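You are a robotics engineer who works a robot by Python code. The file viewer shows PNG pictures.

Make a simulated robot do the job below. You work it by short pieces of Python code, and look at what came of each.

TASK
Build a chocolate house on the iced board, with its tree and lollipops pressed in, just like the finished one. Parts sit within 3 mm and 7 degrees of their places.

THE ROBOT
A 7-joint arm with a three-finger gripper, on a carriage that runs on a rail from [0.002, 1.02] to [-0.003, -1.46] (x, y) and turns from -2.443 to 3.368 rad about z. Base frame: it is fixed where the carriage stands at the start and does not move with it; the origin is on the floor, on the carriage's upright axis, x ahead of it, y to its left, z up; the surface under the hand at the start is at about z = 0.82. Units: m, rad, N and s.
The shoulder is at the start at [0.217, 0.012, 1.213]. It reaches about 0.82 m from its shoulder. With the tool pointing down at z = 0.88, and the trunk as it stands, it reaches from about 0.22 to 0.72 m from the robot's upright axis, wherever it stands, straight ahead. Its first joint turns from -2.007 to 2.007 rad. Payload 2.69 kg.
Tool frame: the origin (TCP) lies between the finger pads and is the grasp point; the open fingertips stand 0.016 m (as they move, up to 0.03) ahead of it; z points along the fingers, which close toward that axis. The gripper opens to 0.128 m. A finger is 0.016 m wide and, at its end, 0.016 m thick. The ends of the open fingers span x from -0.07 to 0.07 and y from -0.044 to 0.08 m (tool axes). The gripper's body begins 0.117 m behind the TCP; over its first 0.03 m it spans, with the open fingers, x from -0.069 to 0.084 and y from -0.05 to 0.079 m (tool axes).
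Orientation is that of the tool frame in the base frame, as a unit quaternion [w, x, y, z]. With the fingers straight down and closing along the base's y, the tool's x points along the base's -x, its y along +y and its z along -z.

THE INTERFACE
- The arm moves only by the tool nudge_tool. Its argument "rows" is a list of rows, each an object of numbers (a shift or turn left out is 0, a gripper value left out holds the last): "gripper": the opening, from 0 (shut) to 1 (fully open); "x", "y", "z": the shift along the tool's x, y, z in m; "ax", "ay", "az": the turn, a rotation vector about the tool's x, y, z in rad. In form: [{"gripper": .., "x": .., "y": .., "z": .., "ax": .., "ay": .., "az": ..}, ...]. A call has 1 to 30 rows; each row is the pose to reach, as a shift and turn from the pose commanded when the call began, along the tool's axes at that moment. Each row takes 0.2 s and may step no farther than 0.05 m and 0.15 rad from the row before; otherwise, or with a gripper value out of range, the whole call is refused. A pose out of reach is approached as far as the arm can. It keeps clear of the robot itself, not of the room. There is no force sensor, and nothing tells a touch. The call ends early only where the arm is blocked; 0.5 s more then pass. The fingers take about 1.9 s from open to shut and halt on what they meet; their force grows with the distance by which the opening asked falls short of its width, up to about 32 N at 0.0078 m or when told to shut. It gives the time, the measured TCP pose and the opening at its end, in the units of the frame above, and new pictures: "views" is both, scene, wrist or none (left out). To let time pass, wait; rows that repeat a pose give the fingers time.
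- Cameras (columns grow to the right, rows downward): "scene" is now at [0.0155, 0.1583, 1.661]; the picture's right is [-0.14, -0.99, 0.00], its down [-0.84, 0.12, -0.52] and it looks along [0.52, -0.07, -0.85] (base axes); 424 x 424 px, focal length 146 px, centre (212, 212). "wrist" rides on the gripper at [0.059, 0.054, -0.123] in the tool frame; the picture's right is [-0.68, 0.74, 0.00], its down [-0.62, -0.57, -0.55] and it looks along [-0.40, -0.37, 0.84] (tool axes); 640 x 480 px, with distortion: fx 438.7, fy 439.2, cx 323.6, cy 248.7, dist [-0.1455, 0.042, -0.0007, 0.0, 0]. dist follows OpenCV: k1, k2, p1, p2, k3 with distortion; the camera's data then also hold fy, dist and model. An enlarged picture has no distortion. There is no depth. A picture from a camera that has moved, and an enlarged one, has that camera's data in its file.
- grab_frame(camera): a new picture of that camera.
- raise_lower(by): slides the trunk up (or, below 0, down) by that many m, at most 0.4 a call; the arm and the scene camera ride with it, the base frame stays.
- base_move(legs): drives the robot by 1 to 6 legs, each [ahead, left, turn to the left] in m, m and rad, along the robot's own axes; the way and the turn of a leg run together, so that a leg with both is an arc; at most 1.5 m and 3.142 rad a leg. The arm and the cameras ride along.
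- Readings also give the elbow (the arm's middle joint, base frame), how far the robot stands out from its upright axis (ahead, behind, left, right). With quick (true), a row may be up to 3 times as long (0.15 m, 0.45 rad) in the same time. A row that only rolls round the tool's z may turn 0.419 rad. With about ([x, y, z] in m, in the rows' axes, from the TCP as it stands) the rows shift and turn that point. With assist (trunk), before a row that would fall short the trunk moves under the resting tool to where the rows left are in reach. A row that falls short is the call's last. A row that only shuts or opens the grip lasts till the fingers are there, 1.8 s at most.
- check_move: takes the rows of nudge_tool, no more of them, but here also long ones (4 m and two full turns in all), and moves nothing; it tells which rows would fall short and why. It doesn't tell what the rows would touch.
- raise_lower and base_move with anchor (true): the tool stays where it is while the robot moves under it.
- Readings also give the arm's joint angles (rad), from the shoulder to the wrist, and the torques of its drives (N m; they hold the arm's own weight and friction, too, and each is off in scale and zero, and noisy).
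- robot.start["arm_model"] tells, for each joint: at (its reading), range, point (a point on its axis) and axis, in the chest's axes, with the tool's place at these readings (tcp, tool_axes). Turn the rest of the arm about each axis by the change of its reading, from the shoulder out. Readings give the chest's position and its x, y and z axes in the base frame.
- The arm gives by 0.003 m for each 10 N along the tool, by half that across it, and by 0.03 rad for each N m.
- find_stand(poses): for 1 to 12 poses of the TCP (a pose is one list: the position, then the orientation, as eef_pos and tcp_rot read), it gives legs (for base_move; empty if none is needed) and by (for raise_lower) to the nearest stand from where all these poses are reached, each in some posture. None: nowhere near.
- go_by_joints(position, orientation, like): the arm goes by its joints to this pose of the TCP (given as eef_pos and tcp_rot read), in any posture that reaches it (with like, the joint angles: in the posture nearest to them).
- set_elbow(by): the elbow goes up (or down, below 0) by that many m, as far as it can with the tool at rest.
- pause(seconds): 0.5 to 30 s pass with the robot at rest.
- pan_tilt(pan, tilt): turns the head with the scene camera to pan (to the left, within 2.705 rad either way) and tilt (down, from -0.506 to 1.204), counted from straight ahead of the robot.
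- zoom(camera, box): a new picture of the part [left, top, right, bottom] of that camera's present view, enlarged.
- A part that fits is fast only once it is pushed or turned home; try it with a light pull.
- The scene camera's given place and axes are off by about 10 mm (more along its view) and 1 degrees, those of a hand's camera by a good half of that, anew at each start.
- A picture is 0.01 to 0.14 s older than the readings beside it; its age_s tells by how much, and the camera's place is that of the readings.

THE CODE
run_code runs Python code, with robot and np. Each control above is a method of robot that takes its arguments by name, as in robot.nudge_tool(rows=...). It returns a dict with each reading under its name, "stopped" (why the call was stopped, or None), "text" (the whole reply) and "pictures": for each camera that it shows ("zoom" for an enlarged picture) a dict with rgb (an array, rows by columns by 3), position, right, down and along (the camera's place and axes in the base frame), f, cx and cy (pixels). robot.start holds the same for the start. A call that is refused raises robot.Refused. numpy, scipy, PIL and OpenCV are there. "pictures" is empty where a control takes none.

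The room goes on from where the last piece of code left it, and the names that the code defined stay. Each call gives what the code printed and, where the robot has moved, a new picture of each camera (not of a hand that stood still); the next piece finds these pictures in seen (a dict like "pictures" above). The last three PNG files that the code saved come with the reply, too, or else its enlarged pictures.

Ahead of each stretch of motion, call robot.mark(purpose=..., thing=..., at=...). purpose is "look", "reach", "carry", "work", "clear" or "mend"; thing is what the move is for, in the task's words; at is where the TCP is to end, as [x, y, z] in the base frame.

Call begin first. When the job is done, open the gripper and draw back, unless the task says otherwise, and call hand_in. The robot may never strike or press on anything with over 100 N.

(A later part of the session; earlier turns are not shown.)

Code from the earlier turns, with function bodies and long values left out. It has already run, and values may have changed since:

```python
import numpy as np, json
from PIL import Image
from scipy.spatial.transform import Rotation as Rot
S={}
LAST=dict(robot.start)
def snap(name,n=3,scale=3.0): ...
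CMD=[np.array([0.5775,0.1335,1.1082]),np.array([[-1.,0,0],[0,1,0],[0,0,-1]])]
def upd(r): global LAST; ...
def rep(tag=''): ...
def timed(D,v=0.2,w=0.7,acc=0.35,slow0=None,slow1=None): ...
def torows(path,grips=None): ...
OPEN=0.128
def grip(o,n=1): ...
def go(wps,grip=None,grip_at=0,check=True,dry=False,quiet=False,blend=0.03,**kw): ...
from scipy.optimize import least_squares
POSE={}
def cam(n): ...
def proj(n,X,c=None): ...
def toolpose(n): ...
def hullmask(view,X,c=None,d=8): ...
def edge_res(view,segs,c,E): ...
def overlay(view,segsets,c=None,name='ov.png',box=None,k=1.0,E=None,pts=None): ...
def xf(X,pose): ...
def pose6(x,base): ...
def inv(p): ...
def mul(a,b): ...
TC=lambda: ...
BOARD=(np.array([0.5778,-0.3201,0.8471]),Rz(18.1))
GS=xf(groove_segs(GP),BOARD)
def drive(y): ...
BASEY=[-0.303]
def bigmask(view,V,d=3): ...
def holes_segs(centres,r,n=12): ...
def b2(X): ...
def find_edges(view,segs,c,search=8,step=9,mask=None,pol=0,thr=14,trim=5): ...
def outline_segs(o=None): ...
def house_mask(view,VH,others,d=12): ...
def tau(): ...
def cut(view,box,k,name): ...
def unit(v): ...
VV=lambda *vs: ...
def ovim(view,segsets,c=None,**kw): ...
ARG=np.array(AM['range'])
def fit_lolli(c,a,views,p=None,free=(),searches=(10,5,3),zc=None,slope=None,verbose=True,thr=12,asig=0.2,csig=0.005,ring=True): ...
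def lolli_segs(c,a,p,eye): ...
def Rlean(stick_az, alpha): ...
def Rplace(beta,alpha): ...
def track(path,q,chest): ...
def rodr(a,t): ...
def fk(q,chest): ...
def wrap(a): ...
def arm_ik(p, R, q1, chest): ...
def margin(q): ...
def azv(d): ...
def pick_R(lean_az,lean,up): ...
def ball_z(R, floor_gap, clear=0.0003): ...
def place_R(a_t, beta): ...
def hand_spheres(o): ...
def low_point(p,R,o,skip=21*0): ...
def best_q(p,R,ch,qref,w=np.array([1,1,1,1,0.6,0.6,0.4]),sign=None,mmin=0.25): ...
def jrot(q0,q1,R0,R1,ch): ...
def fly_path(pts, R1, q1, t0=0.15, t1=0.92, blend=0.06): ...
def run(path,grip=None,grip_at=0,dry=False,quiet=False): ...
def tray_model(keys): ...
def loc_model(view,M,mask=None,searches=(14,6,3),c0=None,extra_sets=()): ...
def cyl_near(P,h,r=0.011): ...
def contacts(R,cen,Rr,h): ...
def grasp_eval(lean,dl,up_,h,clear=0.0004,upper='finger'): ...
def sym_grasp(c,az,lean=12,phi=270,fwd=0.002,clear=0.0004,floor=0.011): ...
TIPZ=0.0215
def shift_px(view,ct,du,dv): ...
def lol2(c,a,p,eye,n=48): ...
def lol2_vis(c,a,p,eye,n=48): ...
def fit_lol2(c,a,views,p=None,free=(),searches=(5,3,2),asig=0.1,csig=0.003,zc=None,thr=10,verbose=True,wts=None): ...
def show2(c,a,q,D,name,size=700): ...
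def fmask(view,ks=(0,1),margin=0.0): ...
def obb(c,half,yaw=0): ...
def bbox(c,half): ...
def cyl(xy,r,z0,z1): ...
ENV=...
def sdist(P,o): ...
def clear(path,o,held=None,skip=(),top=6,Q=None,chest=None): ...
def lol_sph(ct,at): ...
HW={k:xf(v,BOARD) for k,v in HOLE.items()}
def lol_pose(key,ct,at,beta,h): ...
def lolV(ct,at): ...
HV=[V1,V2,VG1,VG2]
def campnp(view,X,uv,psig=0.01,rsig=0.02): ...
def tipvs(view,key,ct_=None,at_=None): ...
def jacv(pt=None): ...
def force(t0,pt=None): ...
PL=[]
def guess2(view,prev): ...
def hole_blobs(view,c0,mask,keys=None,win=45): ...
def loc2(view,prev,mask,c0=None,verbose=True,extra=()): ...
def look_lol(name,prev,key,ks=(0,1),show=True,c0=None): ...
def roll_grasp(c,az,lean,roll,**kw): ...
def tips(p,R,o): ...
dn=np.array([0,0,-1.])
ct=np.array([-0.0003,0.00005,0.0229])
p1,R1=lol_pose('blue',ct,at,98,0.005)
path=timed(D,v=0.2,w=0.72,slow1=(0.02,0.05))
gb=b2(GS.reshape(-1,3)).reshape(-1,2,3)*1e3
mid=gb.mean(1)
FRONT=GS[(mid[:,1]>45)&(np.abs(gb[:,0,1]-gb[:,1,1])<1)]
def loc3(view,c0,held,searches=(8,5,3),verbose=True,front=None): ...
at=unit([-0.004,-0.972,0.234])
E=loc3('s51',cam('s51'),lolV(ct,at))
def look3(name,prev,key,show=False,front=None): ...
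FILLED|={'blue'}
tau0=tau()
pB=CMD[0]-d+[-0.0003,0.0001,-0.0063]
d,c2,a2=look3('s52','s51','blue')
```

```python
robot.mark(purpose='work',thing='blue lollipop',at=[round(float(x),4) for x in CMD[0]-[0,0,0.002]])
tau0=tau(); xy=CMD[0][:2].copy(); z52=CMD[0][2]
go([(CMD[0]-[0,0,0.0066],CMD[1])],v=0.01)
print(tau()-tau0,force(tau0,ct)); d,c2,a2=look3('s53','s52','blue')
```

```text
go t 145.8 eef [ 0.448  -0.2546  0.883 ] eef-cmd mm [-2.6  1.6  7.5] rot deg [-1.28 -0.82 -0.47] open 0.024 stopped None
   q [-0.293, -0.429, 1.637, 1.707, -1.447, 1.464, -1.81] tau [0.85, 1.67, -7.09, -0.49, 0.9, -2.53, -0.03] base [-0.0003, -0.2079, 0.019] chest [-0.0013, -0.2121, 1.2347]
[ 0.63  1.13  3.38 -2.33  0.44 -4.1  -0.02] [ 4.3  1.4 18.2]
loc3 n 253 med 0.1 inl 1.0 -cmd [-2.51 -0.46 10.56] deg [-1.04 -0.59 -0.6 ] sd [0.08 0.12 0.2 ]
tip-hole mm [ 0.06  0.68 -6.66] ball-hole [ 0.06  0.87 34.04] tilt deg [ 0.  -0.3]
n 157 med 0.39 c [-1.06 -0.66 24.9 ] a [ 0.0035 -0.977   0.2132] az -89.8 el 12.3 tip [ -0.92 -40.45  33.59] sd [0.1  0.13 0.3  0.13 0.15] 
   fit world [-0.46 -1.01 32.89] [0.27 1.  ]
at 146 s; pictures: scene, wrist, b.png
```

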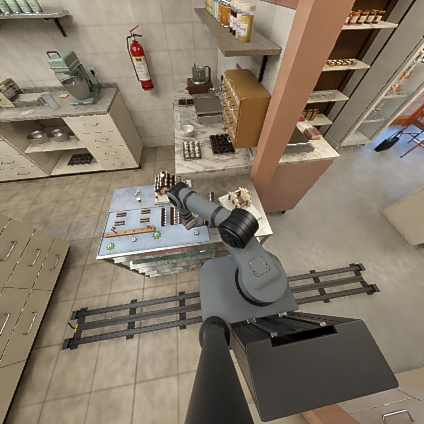

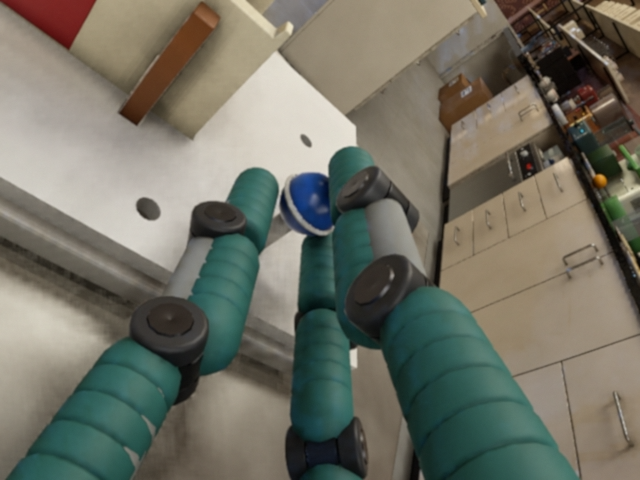

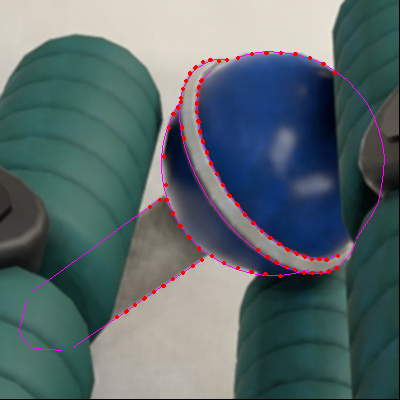

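```python
go([(CMD[0]+[0,0,0.0073],CMD[1])],v=0.01)
print(tau()-tau0,force(tau0,ct)); d,c2,a2=look3('s54','s53','blue')
```

```text
go t 146.7 eef [ 0.4481 -0.2548  0.8835] eef-cmd mm [-2.5  1.4  0.7] rot deg [-0.42 -0.26 -0.57] open 0.0243 stopped None
   q [-0.29, -0.431, 1.618, 1.735, -1.443, 1.44, -1.799] tau [1.66, 0.14, -10.62, 2.32, 0.45, 2.38, 0.03] base [-0.0003, -0.2079, 0.019] chest [-0.0013, -0.2127, 1.2344]
[ 1.44 -0.4  -0.15  0.48 -0.01  0.81  0.04] [-0.9  1.1 -3. ]
loc3 n 248 med 0.11 inl 0.99 -cmd [-2.42 -0.67  3.66] deg [-0.23 -0.11 -0.6 ] sd [0.08 0.12 0.2 ]
tip-hole mm [-0.23  1.11 -6.59] ball-hole [ 0.1   0.73 34.11] tilt deg [-0.5  0.5]
n 155 med 0.4 c [-0.95 -0.68 24.73] a [ 0.0092 -0.9748  0.2227] az -89.5 el 12.9 tip [ -0.57 -40.38  33.8 ] sd [0.1  0.13 0.3  0.14 0.15] 
   fit world [-0.34 -0.94 32.96] [0.2 1.3]
at 147 s; pictures: scene, wrist, b.png
```

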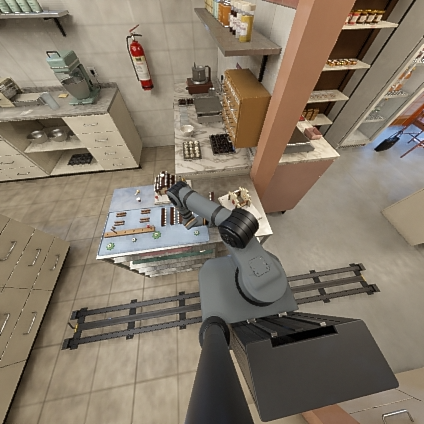

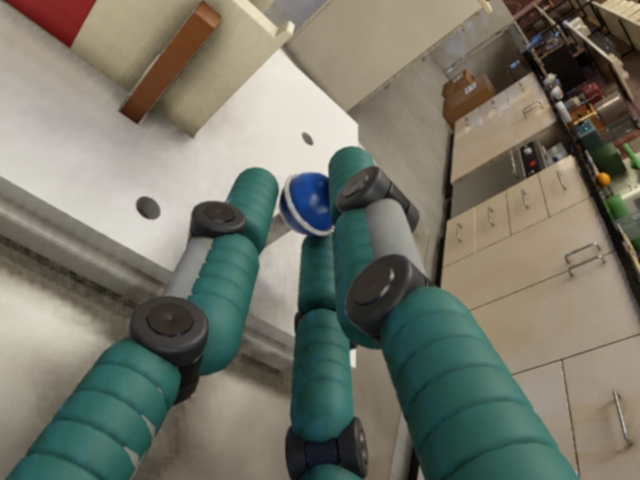

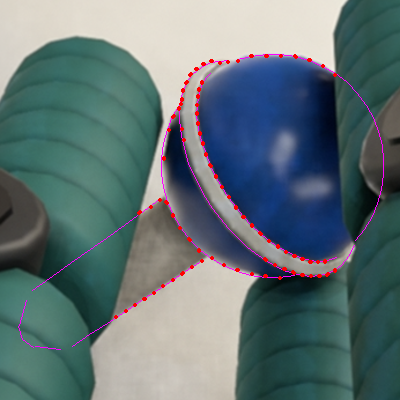

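```python
ENV['blue']=cyl(HW['blue'][:2],0.0125,0.869,0.892); ENV['blue_s']=cyl(HW['blue'][:2],0.004,0.846,0.87)
cY=np.array([0.788,0.389,0.834])
def gen_grasp(c,az,lean,roll,o=0.0243,floor=0.011,clr=0.0004,fwd=0.0005,maxdeep=0.0):
    # lean>0: fingers point toward the stick's end; the head's centre lies on the tool axis
    R=Rot.from_rotvec(azv(az)*np.radians(roll)).as_matrix()@pick_R(az,lean,270)
    p=np.array(c)+azv(az)*fwd-R[:,2]*(TIPZ-maxdeep); low=tips(p,R,o)[:,2].min()-0.008-(c[2]-floor+clr)
    if low<0: p=p+R[:,2]*low/-R[2,2]
    return p,R
CH=np.array(LAST['chest position']); q0=np.array(LAST['joint angles'])
for lean,roll in[(5,-30),(5,30),(0,-25),(0,25),(-6,12),(-6,-12),(-9,9),(-9,-9),(-12,9),(-12,-9),(-15,-9),(-15,9)]:
    p,R=gen_grasp(cY,147.5,lean,roll)
    if R[0,2]<0.1: continue
    r=robot.find_stand(poses=[[*map(float,p),*map(float,Rot.from_matrix(R).as_quat()[[3,0,1,2]])]])
    out=[]
    for dzc in(0,-0.1):
        ch=np.array([0,p[1]-0.28*R[1,2]-0.012,CH[2]+dzc]); qs=arm_ik(p,R,0.0,ch); out.append([np.round(q,2).tolist() for q in qs[:1]])
    print(lean,roll,np.round(R[:,2],2),'ball z in tool',round(xf(cY,inv((p,R)))[2]*1e3,1),r['text'][:150],out)
```

```text
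5 -30 [ 0.19  0.47 -0.86] ball z in tool 27.6 legs: [[0.0056, 0.39, 0.0]]
by: -0.1 [[], [[0.0, -0.02, 1.32, 0.72, 0.29, 1.13, 1.52]]]
0 -25 [ 0.23  0.36 -0.91] ball z in tool 26.7 legs: [[0.0056, 0.39, 0.0]]
by: -0.1 [[[0.0, -0.02, 1.52, 0.65, 0.27, 0.92, 1.58]], [[0.0, -0.02, 1.22, 0.87, 0.22, 0.99, 1.61]]]
-6 -12 [ 0.2   0.12 -0.97] ball z in tool 23.6 legs: [[0.0072, 0.5098, 0.0]]
by: -0.1 [[[0.0, -0.02, 1.54, 0.52, -0.13, 1.03, 1.81]], [[0.0, -0.02, 1.25, 0.75, -0.16, 1.11, 1.8]]]
-9 -9 [ 0.21  0.05 -0.98] ball z in tool 23.2 legs: [[0.0072, 0.5098, 0.0]]
by: -0.1 [[[0.0, -0.02, 1.49, 0.64, -0.19, 0.93, 1.89]], [[0.0, -0.02, 1.21, 0.82, -0.23, 1.04, 1.87]]]
-12 -9 [ 0.26  0.02 -0.97] ball z in tool 23.8 legs: [[0.0072, 0.5098, 0.0]]
by: -0.1 [[[0.0, -0.02, 1.41, 0.84, -0.17, 0.73, 1.98]], [[0.0, -0.02, 1.15, 0.98, -0.21, 0.88, 1.94]]]
-15 -9 [ 0.3  -0.01 -0.95] ball z in tool 24.4 legs: [[0.0072, 0.5118, 0.0]]
by: -0.1 [[[0.0, -0.03, 1.36, 0.99, -0.19, 0.57, 2.07]], [[0.0, -0.03, 1.1, 1.11, -0.22, 0.73, 2.02]]]
-15 9 [ 0.14 -0.27 -0.95] ball z in tool 24.4 legs: None
by: None [[], []]
at 147 s; pictures: scene, wrist
```

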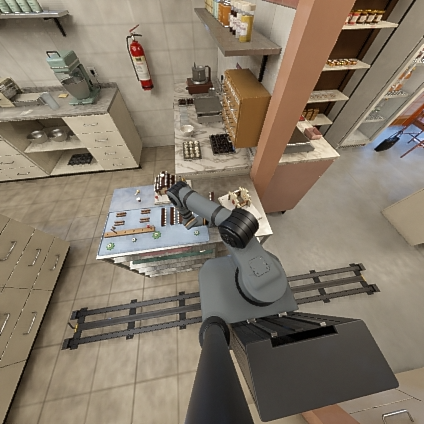

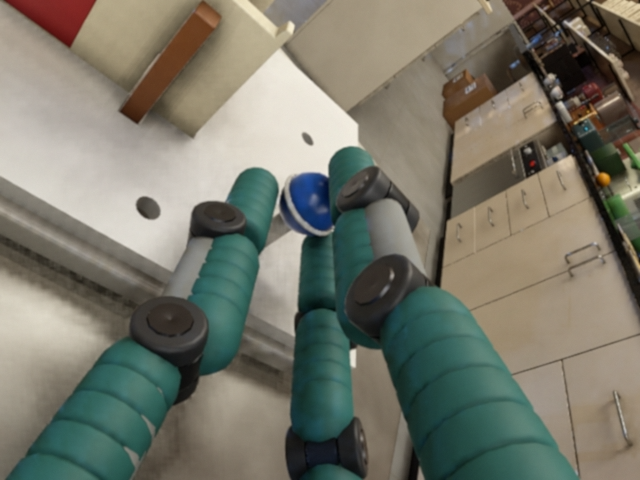

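```python
print(ARG.tolist())
def gen_grasp(c,az,lean,roll,phi=270,o=0.0243,floor=0.011,clr=0.0004,fwd=0.0005,maxdeep=0.0):
    R=Rot.from_rotvec(azv(az)*np.radians(roll)).as_matrix()@pick_R(az,lean,phi)
    p=np.array(c)+azv(az)*fwd-R[:,2]*(TIPZ-maxdeep); low=tips(p,R,o)[:,2].min()-0.008-(c[2]-floor+clr)
    if low<0: p=p+R[:,2]*low/-R[2,2]
    return p,R
def allq(p,R,ch,q1s=np.arange(-1.0,1.01,0.2),sign=1,mm=0.2):
    out=[]
    for q1 in q1s:
        for q in arm_ik(p,R,q1,ch):
            if q[5]*sign<0.3: continue
            for k in(-1,0,1):
                qq=q.copy(); qq[6]+=2*np.pi*k
                if margin(qq)>mm: out.append(qq)
    return out
chY=np.array([0,0.37,CH[2]]); chB=np.array([0,-0.21,CH[2]])
for phi in(270,150,30):
    p,R=gen_grasp(cY,147.5,-12,-9,phi); print('pick',phi,[np.round(q,2).tolist() for q in allq(p,R,chY,[0.0])])
ctn=np.array([0,0,0.0229]); atn=unit([0,-0.97,0.243]); p,R=lol_pose('yellow',ctn,atn,98,0); print('place',[np.round(q,2).tolist() for q in allq(p,R,chB,[-0.3])]); clear([(p-[0,0,0.007],R)],0.036)
for az in(-60,-30,0,30,60,98,130):
    c=np.array([0.47,-0.15,0.834]); o=[]
    for lean,phi in((-12,270),(-12,150),(-12,30),(14,270)):
        p,R=gen_grasp(c,az,lean,0,phi); o.append([np.round(q[[1,3,4,5,6]],2).tolist() for q in allq(p,R,chB,[-0.2])])
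    print(az,o)
```

```text
[[-1.95477, 1.95477], [-2.35619, 2.35619], [-0.31416, 2.70526], [0.03491, 2.56563], [-2.86234, 2.86234], [-2.86234, 2.86234], [-3.00197, 3.00197]]
pick 270 [[0.0, -0.03, 1.41, 0.84, -0.17, 0.73, 1.98]]
pick 150 [[0.0, -0.03, 1.41, 0.84, -0.17, 0.73, -2.21]]
pick 30 [[0.0, -0.03, 1.41, 0.84, -0.17, 0.73, -0.11]]
place [[-0.3, -0.4, 1.58, 1.61, -1.48, 1.55, -1.98]]
  clear: hand-blue 9 (row 0, z22), hand-board 13 (row 0, z22), hand-blue_s 17 (row 0, z22), hand-walls 28 (row 0, z22), hand-gab1 32 (row 0, z22), hand-table 37 (row 0, z22)
-60 [[], [], [], []]
-30 [[[0.21, 2.07, 0.32, 0.31, -1.53]], [[0.21, 2.07, 0.32, 0.31, 0.57]], [[0.21, 2.07, 0.32, 0.31, 2.66]], []]
0 [[[0.11, 2.03, -0.03, 0.36, -1.63]], [[0.11, 2.03, -0.03, 0.36, 0.46]], [[0.11, 2.03, -0.03, 0.36, 2.56]], []]
30 [[[0.01, 2.05, -0.32, 0.34, -1.75]], [[0.01, 2.05, -0.32, 0.34, 0.34]], [[0.01, 2.05, -0.32, 0.34, 2.44]], []]
60 [[], [], [], []]
98 [[], [], [], []]
130 [[], [], [], [[0.29, 2.11, 0.61, 0.31, 1.59]]]
at 147 s; pictures: none, as the robot has not moved
```

```python
for az in(-150,-120,-90,-60,-30,0,30,60,90,120,150,180):
    c=np.array([0.60,0.402,0.8385]); o=[]
    for lean,phi in((-12,270),(-12,150),(-12,30),(14,270)):
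        p,R=gen_grasp(c,az,lean,0,phi); o.append([np.round(q[[3,4,5,6]],2).tolist() for q in allq(p,R,chY,[0.0])])
    print(az,o)
cut('s1',(0,0,2160,1620),0.5,'a.png')
for v in S:
    cm=cam(v); u=proj(v,cY)
    if (cY-cm[0])@cm[1][:,2]>0 and 0<u[0]<2160 and 0<u[1]<1620: print(v,u,np.linalg.norm(cY-cm[0]))
```

```text
-150 [[], [], [], [[1.26, -0.39, 1.03, 1.01]]]
-120 [[], [], [], [[1.42, -0.49, 0.86, 0.74]]]
-90 [[[1.71, 0.4, 0.49, -0.69]], [[1.71, 0.4, 0.49, 1.4]], [[1.71, 0.4, 0.49, -2.79]], [[1.63, -0.64, 0.61, 0.54]]]
-60 [[[1.52, 0.12, 0.72, -1.02]], [[1.52, 0.12, 0.72, 1.07]], [], [[1.84, -0.98, 0.35, 0.51]]]
-30 [[[1.37, -0.09, 0.9, -1.4]], [[1.37, -0.09, 0.9, 0.69]], [[1.37, -0.09, 0.9, 2.79]], []]
0 [[[1.29, -0.24, 0.98, -1.77]], [[1.29, -0.24, 0.98, 0.32]], [[1.29, -0.24, 0.98, 2.41]], []]
30 [[[1.33, -0.36, 0.94, -2.12]], [[1.33, -0.36, 0.94, -0.02]], [[1.33, -0.36, 0.94, 2.07]], []]
60 [[[1.46, -0.45, 0.79, -2.41]], [[1.46, -0.45, 0.79, -0.32]], [[1.46, -0.45, 0.79, 1.78]], []]
90 [[[1.64, -0.59, 0.57, -2.64]], [[1.64, -0.59, 0.57, -0.55]], [[1.64, -0.59, 0.57, 1.54]], [[1.7, 0.45, 0.53, 2.37]]]
120 [[[1.83, -0.86, 0.34, -2.76]], [[1.83, -0.86, 0.34, -0.67]], [[1.83, -0.86, 0.34, 1.42]], [[1.48, 0.12, 0.78, 2.07]]]
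150 [[], [], [], [[1.3, -0.1, 0.99, 1.7]]]
180 [[], [], [], [[1.22, -0.27, 1.08, 1.33]]]
s1 [1628.6641  644.1873] 0.4689287673380847
s2 [1477.1178 1256.913 ] 0.4335855091601764
s3 [1604.0143 1512.5072] 0.3715797759900268
s4 [1604.0143 1512.5072] 0.3715797759900268
s5 [1487.6152 1162.9776] 0.443191714568755
s10 [ 957.4336 1265.0554] 0.4359787485461997
s11 [ 944.5132 1593.6863] 0.38366204311221036
s18 [ 912.7814 1056.4323] 0.4073618453786675
s19 [ 886.1638 1286.5867] 0.3539222529727732
s25 [1439.1294  946.669 ] 0.3985612466278236
s26 [1528.8922 1189.7049] 0.3401917324758822
s34 [  36.0577 1022.9322] 0.6453449613278749
at 147 s; pictures: a.png
```

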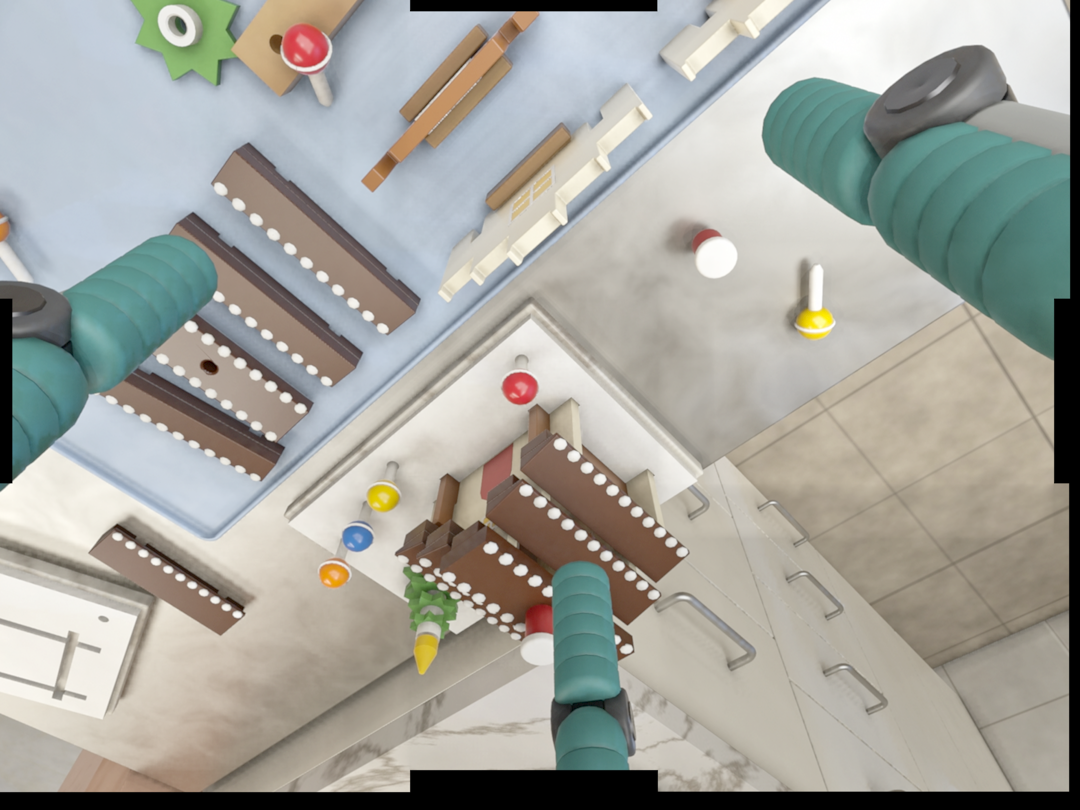

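```python
PL.append(lolV(HW['blue']+[0,0,0.033],np.array([0,0,-1.])))
def release(dz,o):
    pn=CMD[0]+[0,0,dz]; r=robot.nudge_tool(rows=torows([(pn,CMD[1])]*4,[None,o/OPEN,None,None])); CMD[0]=pn; upd(r); rep('open')
pm=np.array([0.49,-0.13,0.965])
robot.mark(purpose='clear',thing='blue lollipop',at=[round(float(x),4) for x in pm])
release(-0.0014,0.036)
snap('s55'); m=house_mask('s55',lolV(ct,at),HV+PL,d=6); loc2('s55','s54',m,verbose=False); E=loc3('s55',cam('s55'),lolV(ct,at))
c2,a2,q,D=fit_lol2(HW['blue']+[0,0,0.033],dn,{'s55':(cam('s55'),fmask('s55',(0,1),0.0))},searches=(8,5,3,2),verbose=False); print((c2-HW['blue'])*1e3,np.degrees(a2[:2])); show2(c2,a2,q,D,'a.png',500)
CH=np.array(LAST['chest position']); q0=np.array(LAST['joint angles']); YB=0.37; dy=YB-CH[1]; ch2=CH+[0,dy,0]
pg,Rg=gen_grasp(cY,147.5,-12,-9); ph=pg-Rg[:,2]*0.03; q1=allq(ph,Rg,ch2,[0.0])[0]; print(q1)
fr=0.5; qm=q0+(q1-q0)*fr; Rm=jrot(q0,q1,CMD[1],Rg,CH)(fr); pb=CMD[0]-CMD[1][:,2]*0.05
D=fly_path([(*pb,0.025),pm],Rm,qm,t0=0.25,t1=1.0)
path=timed(D,v=0.2,w=0.72,slow0=(0.02,0.06))
run(path,dry=True); qe,e,Q=track(path,q0,CH); clear(path,0.036,Q=Q,chest=CH,top=8); clear(path[5:],0.036,top=4)
clear([(pm+[0,y,0],Rm) for y in np.linspace(0,dy,40)],0.036)
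```

```text
open t 148.0 eef [ 0.448  -0.2545  0.8841] eef-cmd mm [-2.6  1.7  2.7] rot deg [-0.33 -0.25 -0.57] open 0.036 stopped None
   q [-0.288, -0.431, 1.614, 1.738, -1.442, 1.435, -1.796] tau [0.31, 0.35, -10.38, 1.36, 0.31, 1.59, -0.03] base [-0.0003, -0.2079, 0.019] chest [-0.0014, -0.2129, 1.2347]
loc3 n 234 med 0.09 inl 1.0 -cmd [-2.82 -1.57  5.4 ] deg [ 0.02 -0.17 -0.7 ] sd [0.05 0.1  0.19]
[ 0.1572  0.829  35.0025] [-1.6022 -5.2391]
[ 0.     -0.0278  1.291   0.9828 -0.1641  0.7046  1.9872]
24 rows; every row is in reach | my ik err 0.0 end q [-0.12 -0.42  0.98  1.6  -0.73  1.37 -0.05] min|q6| 1.37 margin 0.84 max step [0.03 0.01 0.04 0.02 0.04 0.02 0.11]
  clear: hand-blue 3 (row 0, z22), hand-board 10 (row 0, z22), hand-blue_s 10 (row 0, z22), hand-orange 17 (row 0, z22), hand-orange_s 25 (row 0, z22), hand-table 34 (row 0, z22), hand-walls 36 (row 0, z22), hand-tray 41 (row 0, z-160)
  clear: hand-blue 40 (row 0, z22), hand-board 40 (row 0, z22), hand-table 47 (row 0, z22), hand-blue_s 56 (row 0, z22)
  clear: hand-trunk 28 (row 39, z22), hand-red 60 (row 26, z22), hand-B2 79 (row 17, z22), hand-R 79 (row 13, z22), hand-B1 79 (row 21, z22), hand-B3 80 (row 11, z22)
at 148 s; pictures: scene, wrist, a.png
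```

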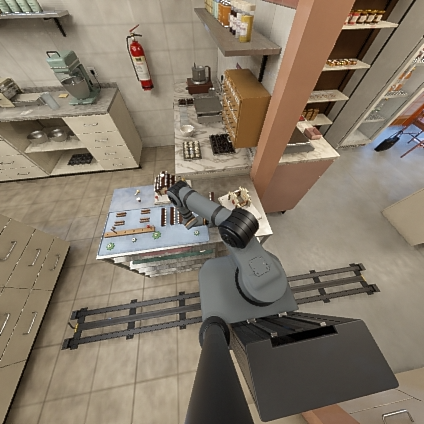

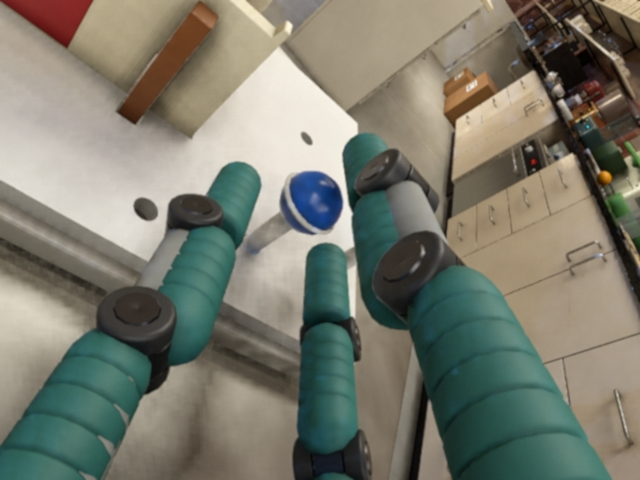

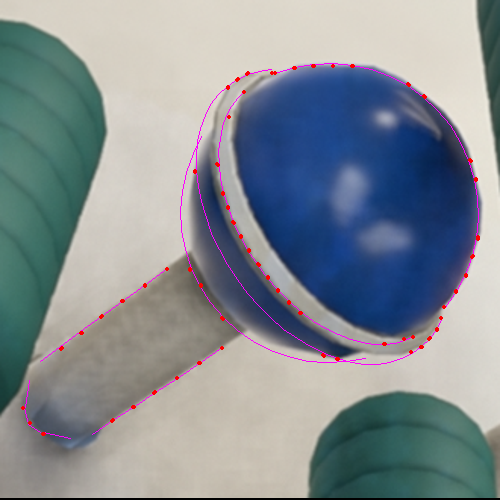

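```python
c2,a2,q,D=fit_lol2(HW['blue']+[-0.00034,-0.00094,0.03296],[0.0035,0.0227,-1],{'s55':(cam('s55'),fmask('s55',(0,1),0.0))},searches=(4,3,2),verbose=False); print((c2-HW['blue'])*1e3,np.degrees(a2[:2])); show2(c2,a2,q,D,'a.png',700)
cut('s55',(750,520,1200,900),2,'b.png')
```

```text
[-0.6506 -1.9693 32.5243] [-0.9602 -3.3461]
at 148 s; pictures: a.png, b.png
```

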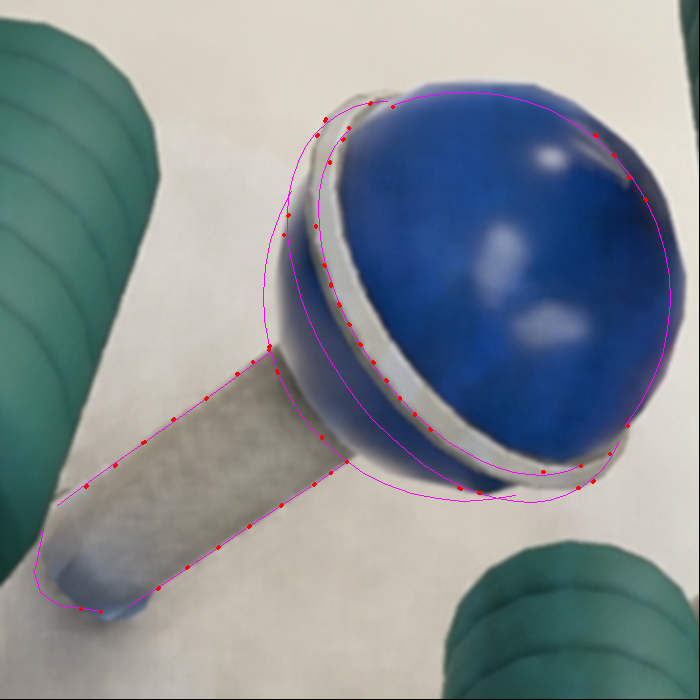

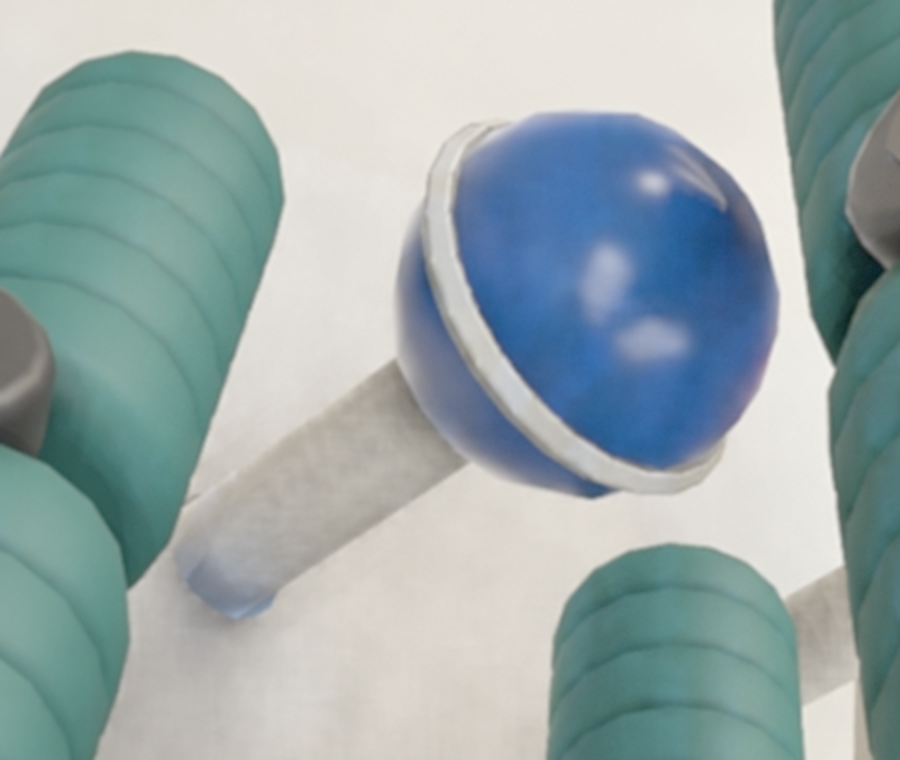

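```python
t=toolpose('s55'); ci=shift_px('s55',xf(c2,inv(t)),8,-5)
for el in(10,13,16):
    c3,a3,q,D=fit_lol2(ci,[0,-np.cos(np.radians(el)),np.sin(np.radians(el))],{'s55':(TC(),fmask('s55',(0,1),0.0))},searches=(5,3,2)); print((xf(c3,t)-HW['blue'])*1e3,np.degrees((t[1]@a3)[:2]))
    if el==13: show2(c3,a3,q,D,'a.png',700)
a_=ovim('s54',[holes_segs([HW['blue'],HW['tree'],HW['yellow']],0.0045,16)],box=(200,380,1200,880),k=1.4); b_=ovim('s55',[holes_segs([HW['blue'],HW['tree'],HW['yellow']],0.0045,16)],box=(200,380,1200,880),k=1.4)
o=Image.new('RGB',(1400,1400)); o.paste(a_,(0,0)); o.paste(b_,(0,700)); o.save('b.png')
print(toolpose('s54')[0],toolpose('s55')[0])
```

```text
n 195 med 0.72 c [-0.34  0.16 23.62] a [ 0.0137 -0.9787  0.2047] az -89.2 el 11.8 tip [  0.22 -39.7   31.96] sd [0.08 0.09 0.23 0.18 0.17] 
[-0.2738 -0.8715 34.2824] [0.3791 2.6277]
n 201 med 0.44 c [-0.49  0.07 23.95] a [ 0.0052 -0.9729  0.231 ] az -89.7 el 13.4 tip [ -0.27 -39.56  33.35] sd [0.09 0.09 0.24 0.12 0.13] 
[-0.3796 -1.1803 34.108 ] [0.0973 1.0345]
n 205 med 0.49 c [-0.55  0.02 24.11] a [ 0.0041 -0.9724  0.2334] az -89.8 el 13.5 tip [ -0.38 -39.58  33.61] sd [0.09 0.09 0.25 0.13 0.14] 
[-0.4225 -1.3295 34.0248] [0.0525 0.8871]
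[ 0.4482 -0.2568  0.8864] [ 0.4478 -0.2577  0.8868]
at 148 s; pictures: a.png, b.png
```

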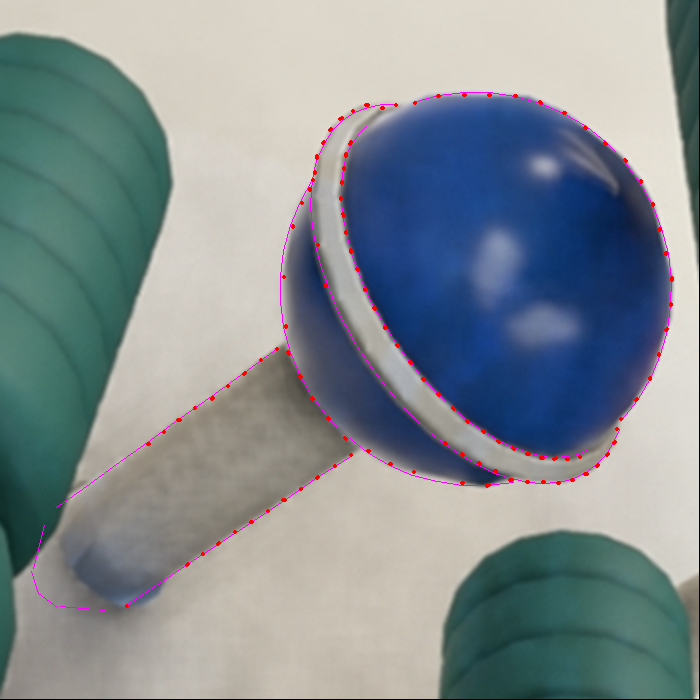

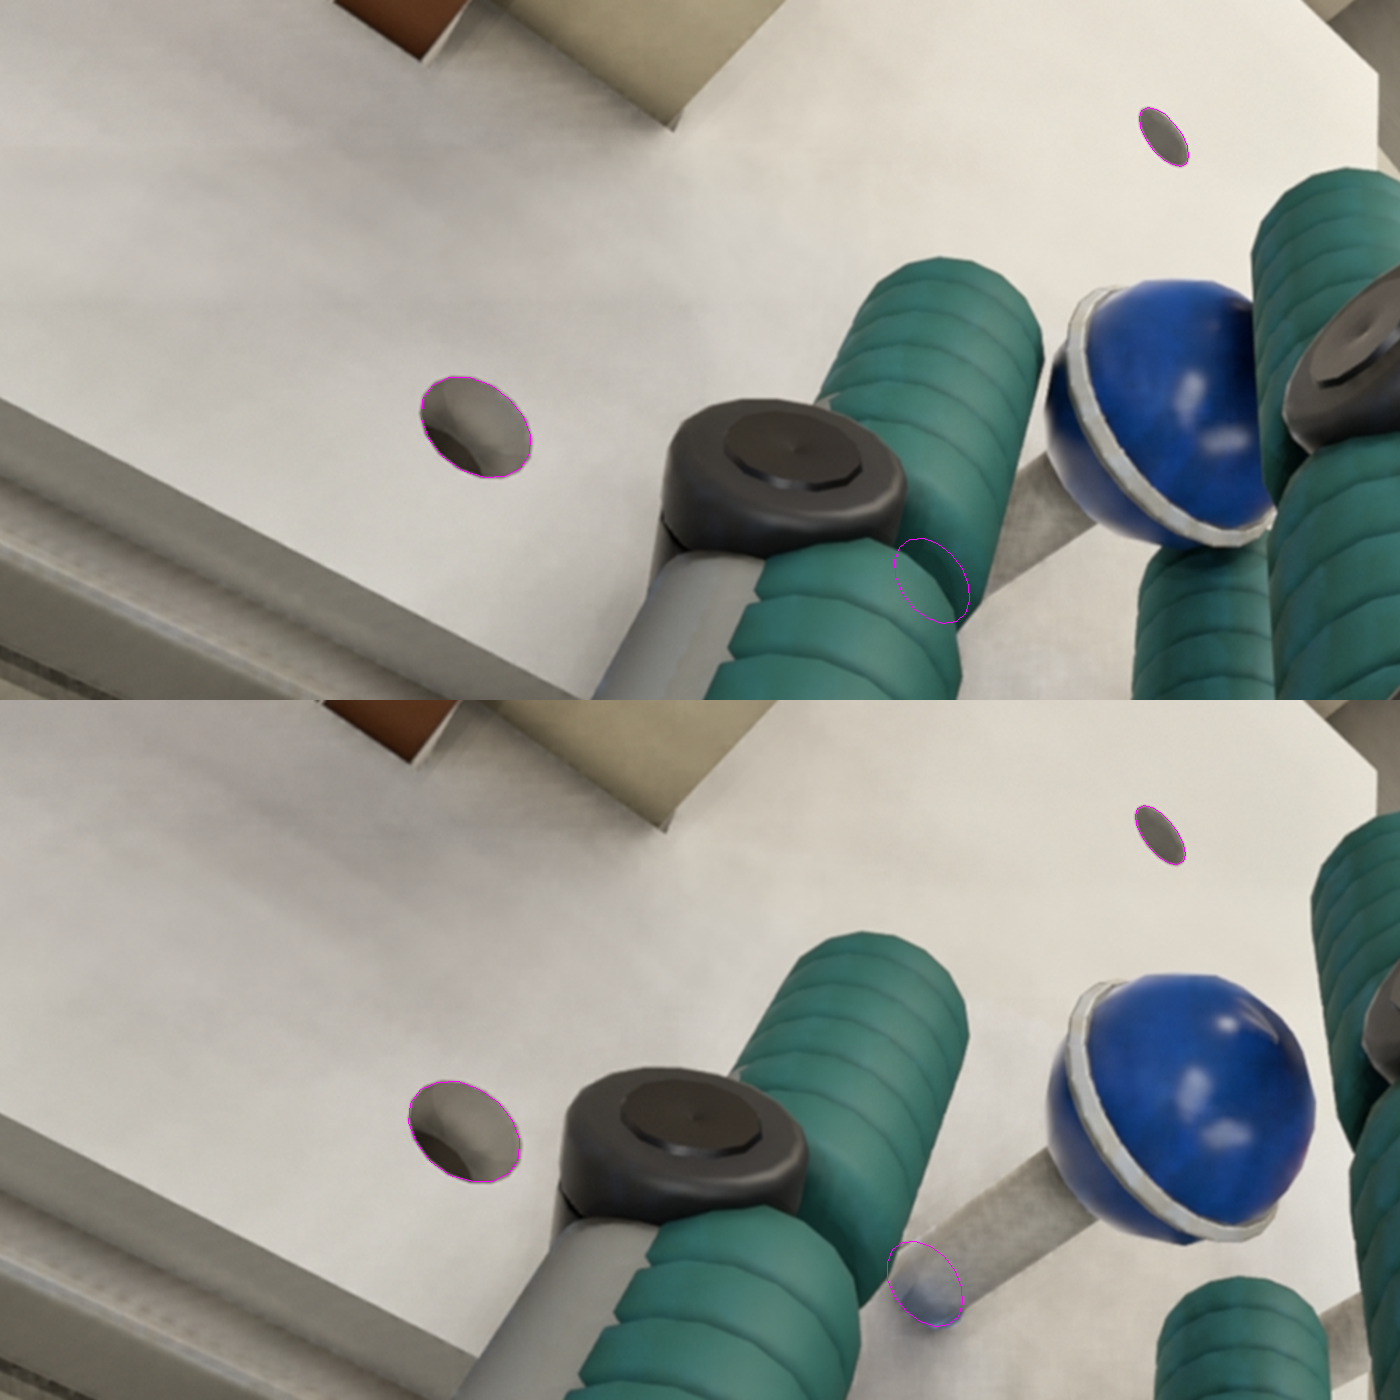

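```python
robot.mark(purpose='mend',thing='blue lollipop',at=[round(float(x),4) for x in CMD[0]])
print(CMD[0])
grip(0.0145); FILLED.add('blue'); PLb=PL.pop()
go([(CMD[0]+[0,0,0.010],CMD[1])],v=0.025); tau0=tau()
d,c2,a2=look3('s56','s55','blue')
```

```text
[ 0.4506 -0.2562  0.8814]
grip t 149.8 eef [ 0.4476 -0.2538  0.884 ] eef-cmd mm [-3.   2.4  2.6] rot deg [-0.33 -0.25 -0.57] open 0.0247 stopped None
   q [-0.288, -0.431, 1.613, 1.738, -1.44, 1.438, -1.799] tau [-0.1, 0.06, -10.34, 1.19, 0.29, 1.68, -0.01] base [-0.0003, -0.2079, 0.019] chest [-0.0015, -0.213, 1.2348]
go t 150.7 eef [ 0.4476 -0.2541  0.894 ] eef-cmd mm [-3.   2.1  2.6] rot deg [-0.26 -0.25 -0.58] open 0.0247 stopped None
   q [-0.286, -0.438, 1.578, 1.784, -1.438, 1.429, -1.787] tau [0.02, 0.53, -10.37, 1.42, 0.36, 1.71, -0.1] base [-0.0003, -0.2079, 0.019] chest [-0.0015, -0.2129, 1.2347]
loc3 n 222 med 0.11 inl 1.0 -cmd [-3.64 -0.86  6.26] deg [ 0.03 -0.17 -0.71] sd [0.09 0.11 0.24]
tip-hole mm [-1.45  1.13  4.51] ball-hole [-1.16  0.56 45.21] tilt deg [-0.4  0.8]
n 160 med 0.43 c [-0.66 -0.59 23.7 ] a [ 0.0174 -0.9724  0.2328] az -89.0 el 13.5 tip [  0.05 -40.19  33.18] sd [0.1  0.13 0.29 0.14 0.15] 
   fit world [-1.43 -0.1  44.39] [0.8  1.03]
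at 151 s; pictures: scene, wrist, b.png
```

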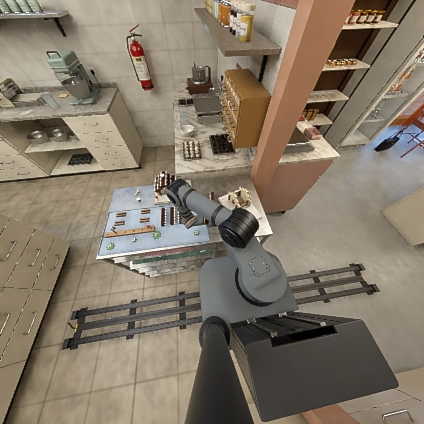

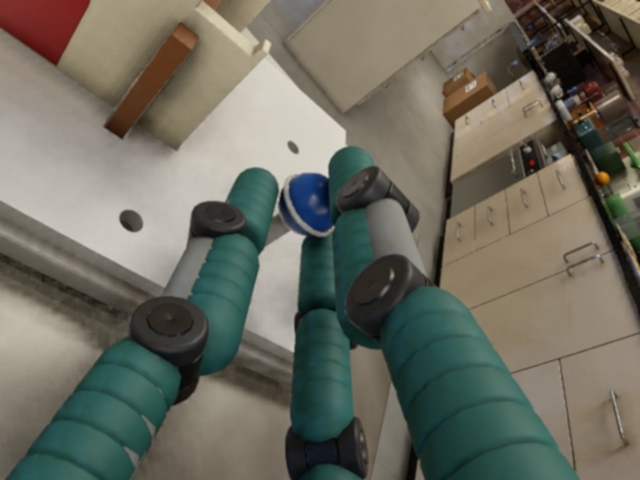

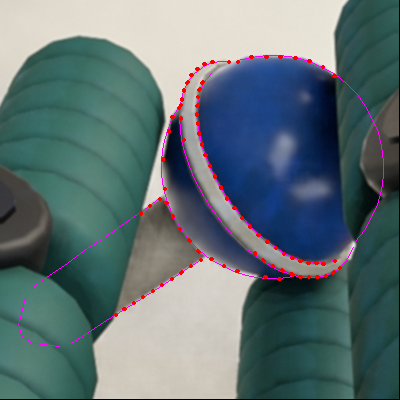

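```python
ct=np.array([-0.0003,-0.00026,0.0228]); at=unit([0.012,-0.972,0.234])
pB=CMD[0]+[0.0010,-0.0005,-0.0153]
go([(np.r_[pB[:2],CMD[0][2]-0.003],CMD[1],0.002),(pB,CMD[1])],v=0.015,slow1=(0.008,0.01))
print(tau()-tau0,force(tau0,ct)); d,c2,a2=look3('s57','s56','blue')
```

```text
go t 152.3 eef [ 0.4473 -0.255   0.884 ] eef-cmd mm [-4.3  1.7  7.9] rot deg [-0.82 -0.45 -0.6 ] open 0.0247 stopped None
   q [-0.29, -0.428, 1.63, 1.717, -1.447, 1.452, -1.808] tau [0.21, 0.4, -8.96, -0.78, 0.02, -1.04, 0.08] base [-0.0003, -0.2079, 0.019] chest [-0.0016, -0.2129, 1.2337]
[ 0.19 -0.13  1.41 -2.2  -0.34 -2.75  0.18] [ 0.8 -0.5 11.5]
loc3 n 245 med 0.11 inl 1.0 -cmd [-3.45 -0.99  9.84] deg [-0.59 -0.28 -0.7 ] sd [0.08 0.12 0.2 ]
tip-hole mm [ 0.46  0.26 -7.25] ball-hole [ 0.03  0.04 33.45] tilt deg [0.6 0.3]
n 150 med 0.35 c [-0.76 -0.57 23.63] a [ 0.0086 -0.9762  0.2169] az -89.5 el 12.5 tip [ -0.41 -40.33  32.47] sd [0.1  0.13 0.3  0.13 0.15] 
   fit world [-0.33 -0.74 32.95] [0.29 1.27]
at 152 s; pictures: scene, wrist, b.png
```

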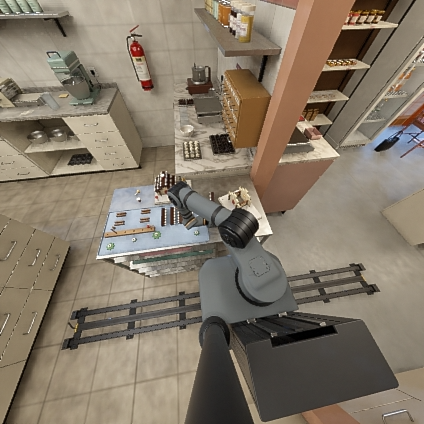

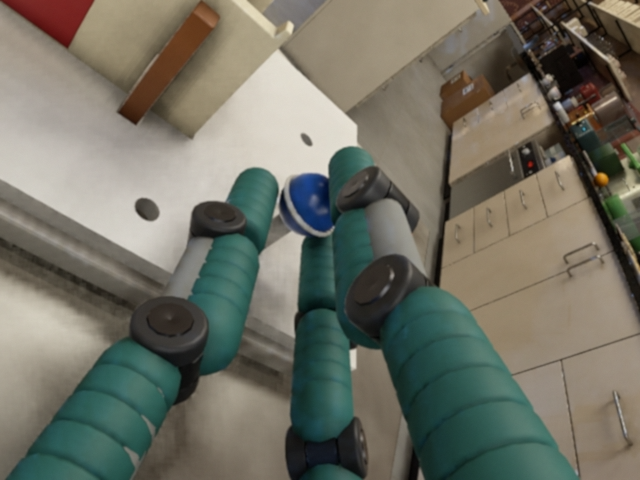

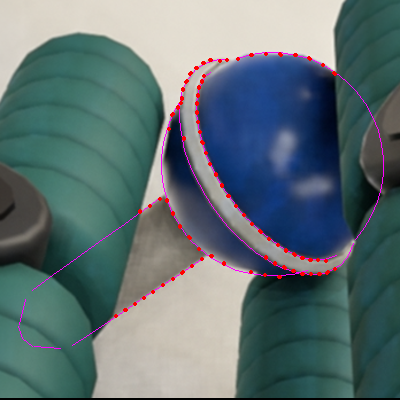

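```python
robot.mark(purpose='clear',thing='blue lollipop',at=[round(float(x),4) for x in pm])
release(0.0027,0.036); PL.append(PLb)
snap('s58'); m=house_mask('s58',lolV(ct,at),HV+PL,d=6); loc2('s58','s57',m,verbose=False); E=loc3('s58',cam('s58'),lolV(ct,at))
def standing(view,key,c_=(-0.00035,-0.0008,0.033),a_=(0.004,0.021,-1),ks=(0,1),name='a.png'):
    best=None
    for dz in(0,0.0012,-0.0006):
        c2,a2,q,D=fit_lol2(HW[key]+np.array(c_)+[0,0,dz],a_,{view:(cam(view),fmask(view,ks,0.0))},searches=(5,3,2),verbose=False); n=sum(len(d[3]) for d in D)
        if best is None or n>best[0]: best=(n,c2,a2,q,D)
    n,c2,a2,q,D=best; print(key,'n',n,'ball',np.round((c2-HW[key])*1e3,2),'tilt',np.round(np.degrees(a2[:2]),2)); show2(c2,a2,q,D,name,500)
standing('s58','blue')
```

```text
open t 153.8 eef [ 0.4473 -0.2544  0.8808] eef-cmd mm [-4.3  2.3  2. ] rot deg [-0.41 -0.42 -0.59] open 0.0361 stopped None
   q [-0.29, -0.429, 1.625, 1.721, -1.445, 1.442, -1.801] tau [0.36, 0.34, -10.53, 1.45, 0.32, 1.58, -0.04] base [-0.0003, -0.2079, 0.019] chest [-0.0003, -0.2138, 1.2347]
loc3 n 234 med 0.09 inl 0.99 -cmd [-2.72 -0.41  5.47] deg [-0.08 -0.37 -0.68] sd [0.05 0.11 0.18]
blue n 194 ball [-0.44 -0.95 32.95] tilt [0.07 0.82]
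at 154 s; pictures: scene, wrist, a.png
```

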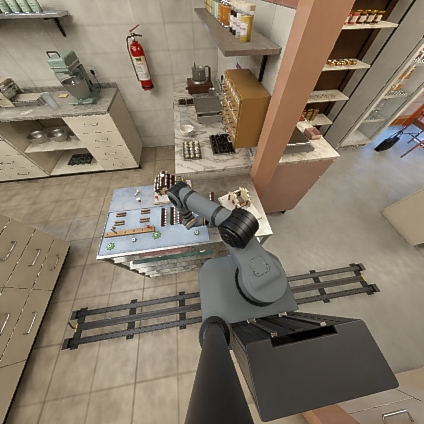

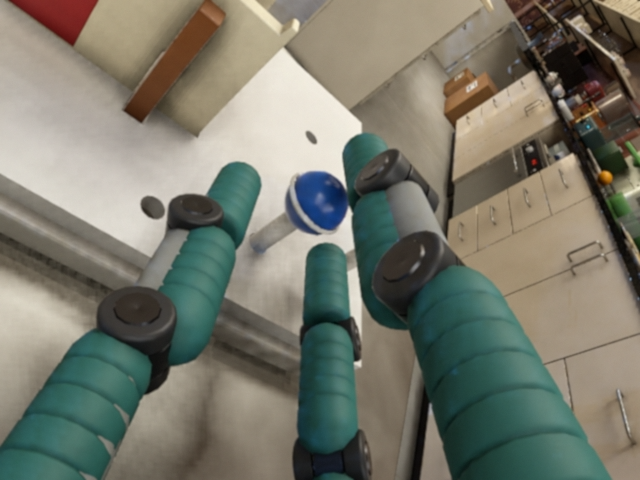

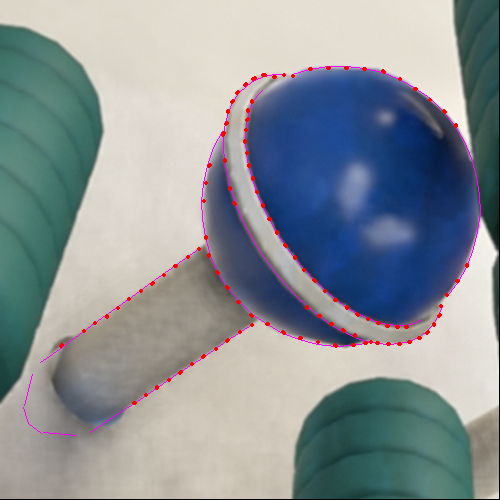

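```python
CH=np.array(LAST['chest position']); q0=np.array(LAST['joint angles'])
qm=q0+(q1-q0)*0.5; Rm=jrot(q0,q1,CMD[1],Rg,CH)(0.5); pb=CMD[0]-CMD[1][:,2]*0.05+[0,0,0.003]
D=fly_path([(*pb,0.025),pm],Rm,qm,t0=0.25,t1=1.0)
path=timed(D,v=0.2,w=0.72,slow0=(0.02,0.06)); run(path,grip=0.033,grip_at=9); snap('s59')
robot.mark(purpose='reach',thing='yellow lollipop',at=[round(float(x),4) for x in pg])
drive(BASEY[0]+dy); snap('s60')
cut('s59',(0,0,2160,1620),0.5,'a.png'); cut('s60',(0,0,2160,1620),0.7,'b.png')
```

```text
run t 158.9 eef [ 0.4871 -0.1279  0.9657] eef-cmd mm [-2.9  2.1  0.7] rot deg [-0.23 -0.46 -0.67] open 0.033 stopped None
   q [-0.129, -0.401, 0.965, 1.618, -0.733, 1.361, -0.03] tau [0.79, -0.26, -13.17, -2.4, -0.23, 0.72, -0.05] base [-0.0003, -0.2079, 0.019] chest [-0.0001, -0.2138, 1.2347]
drive t 162.0 eef [0.4888 0.4557 0.9672] eef-cmd mm [-2.9  2.1  2.2] rot deg [-0.56 -0.38 -1.  ] open 0.033 stopped None
   q [-0.131, -0.401, 0.965, 1.618, -0.735, 1.363, -0.03] tau [1.15, 0.47, -13.0, -2.72, -0.27, 0.76, -0.1] base [0.0011, 0.3709, 0.006] chest [0.0009, 0.3741, 1.2339]
at 162 s; pictures: scene, wrist, a.png, b.png
```

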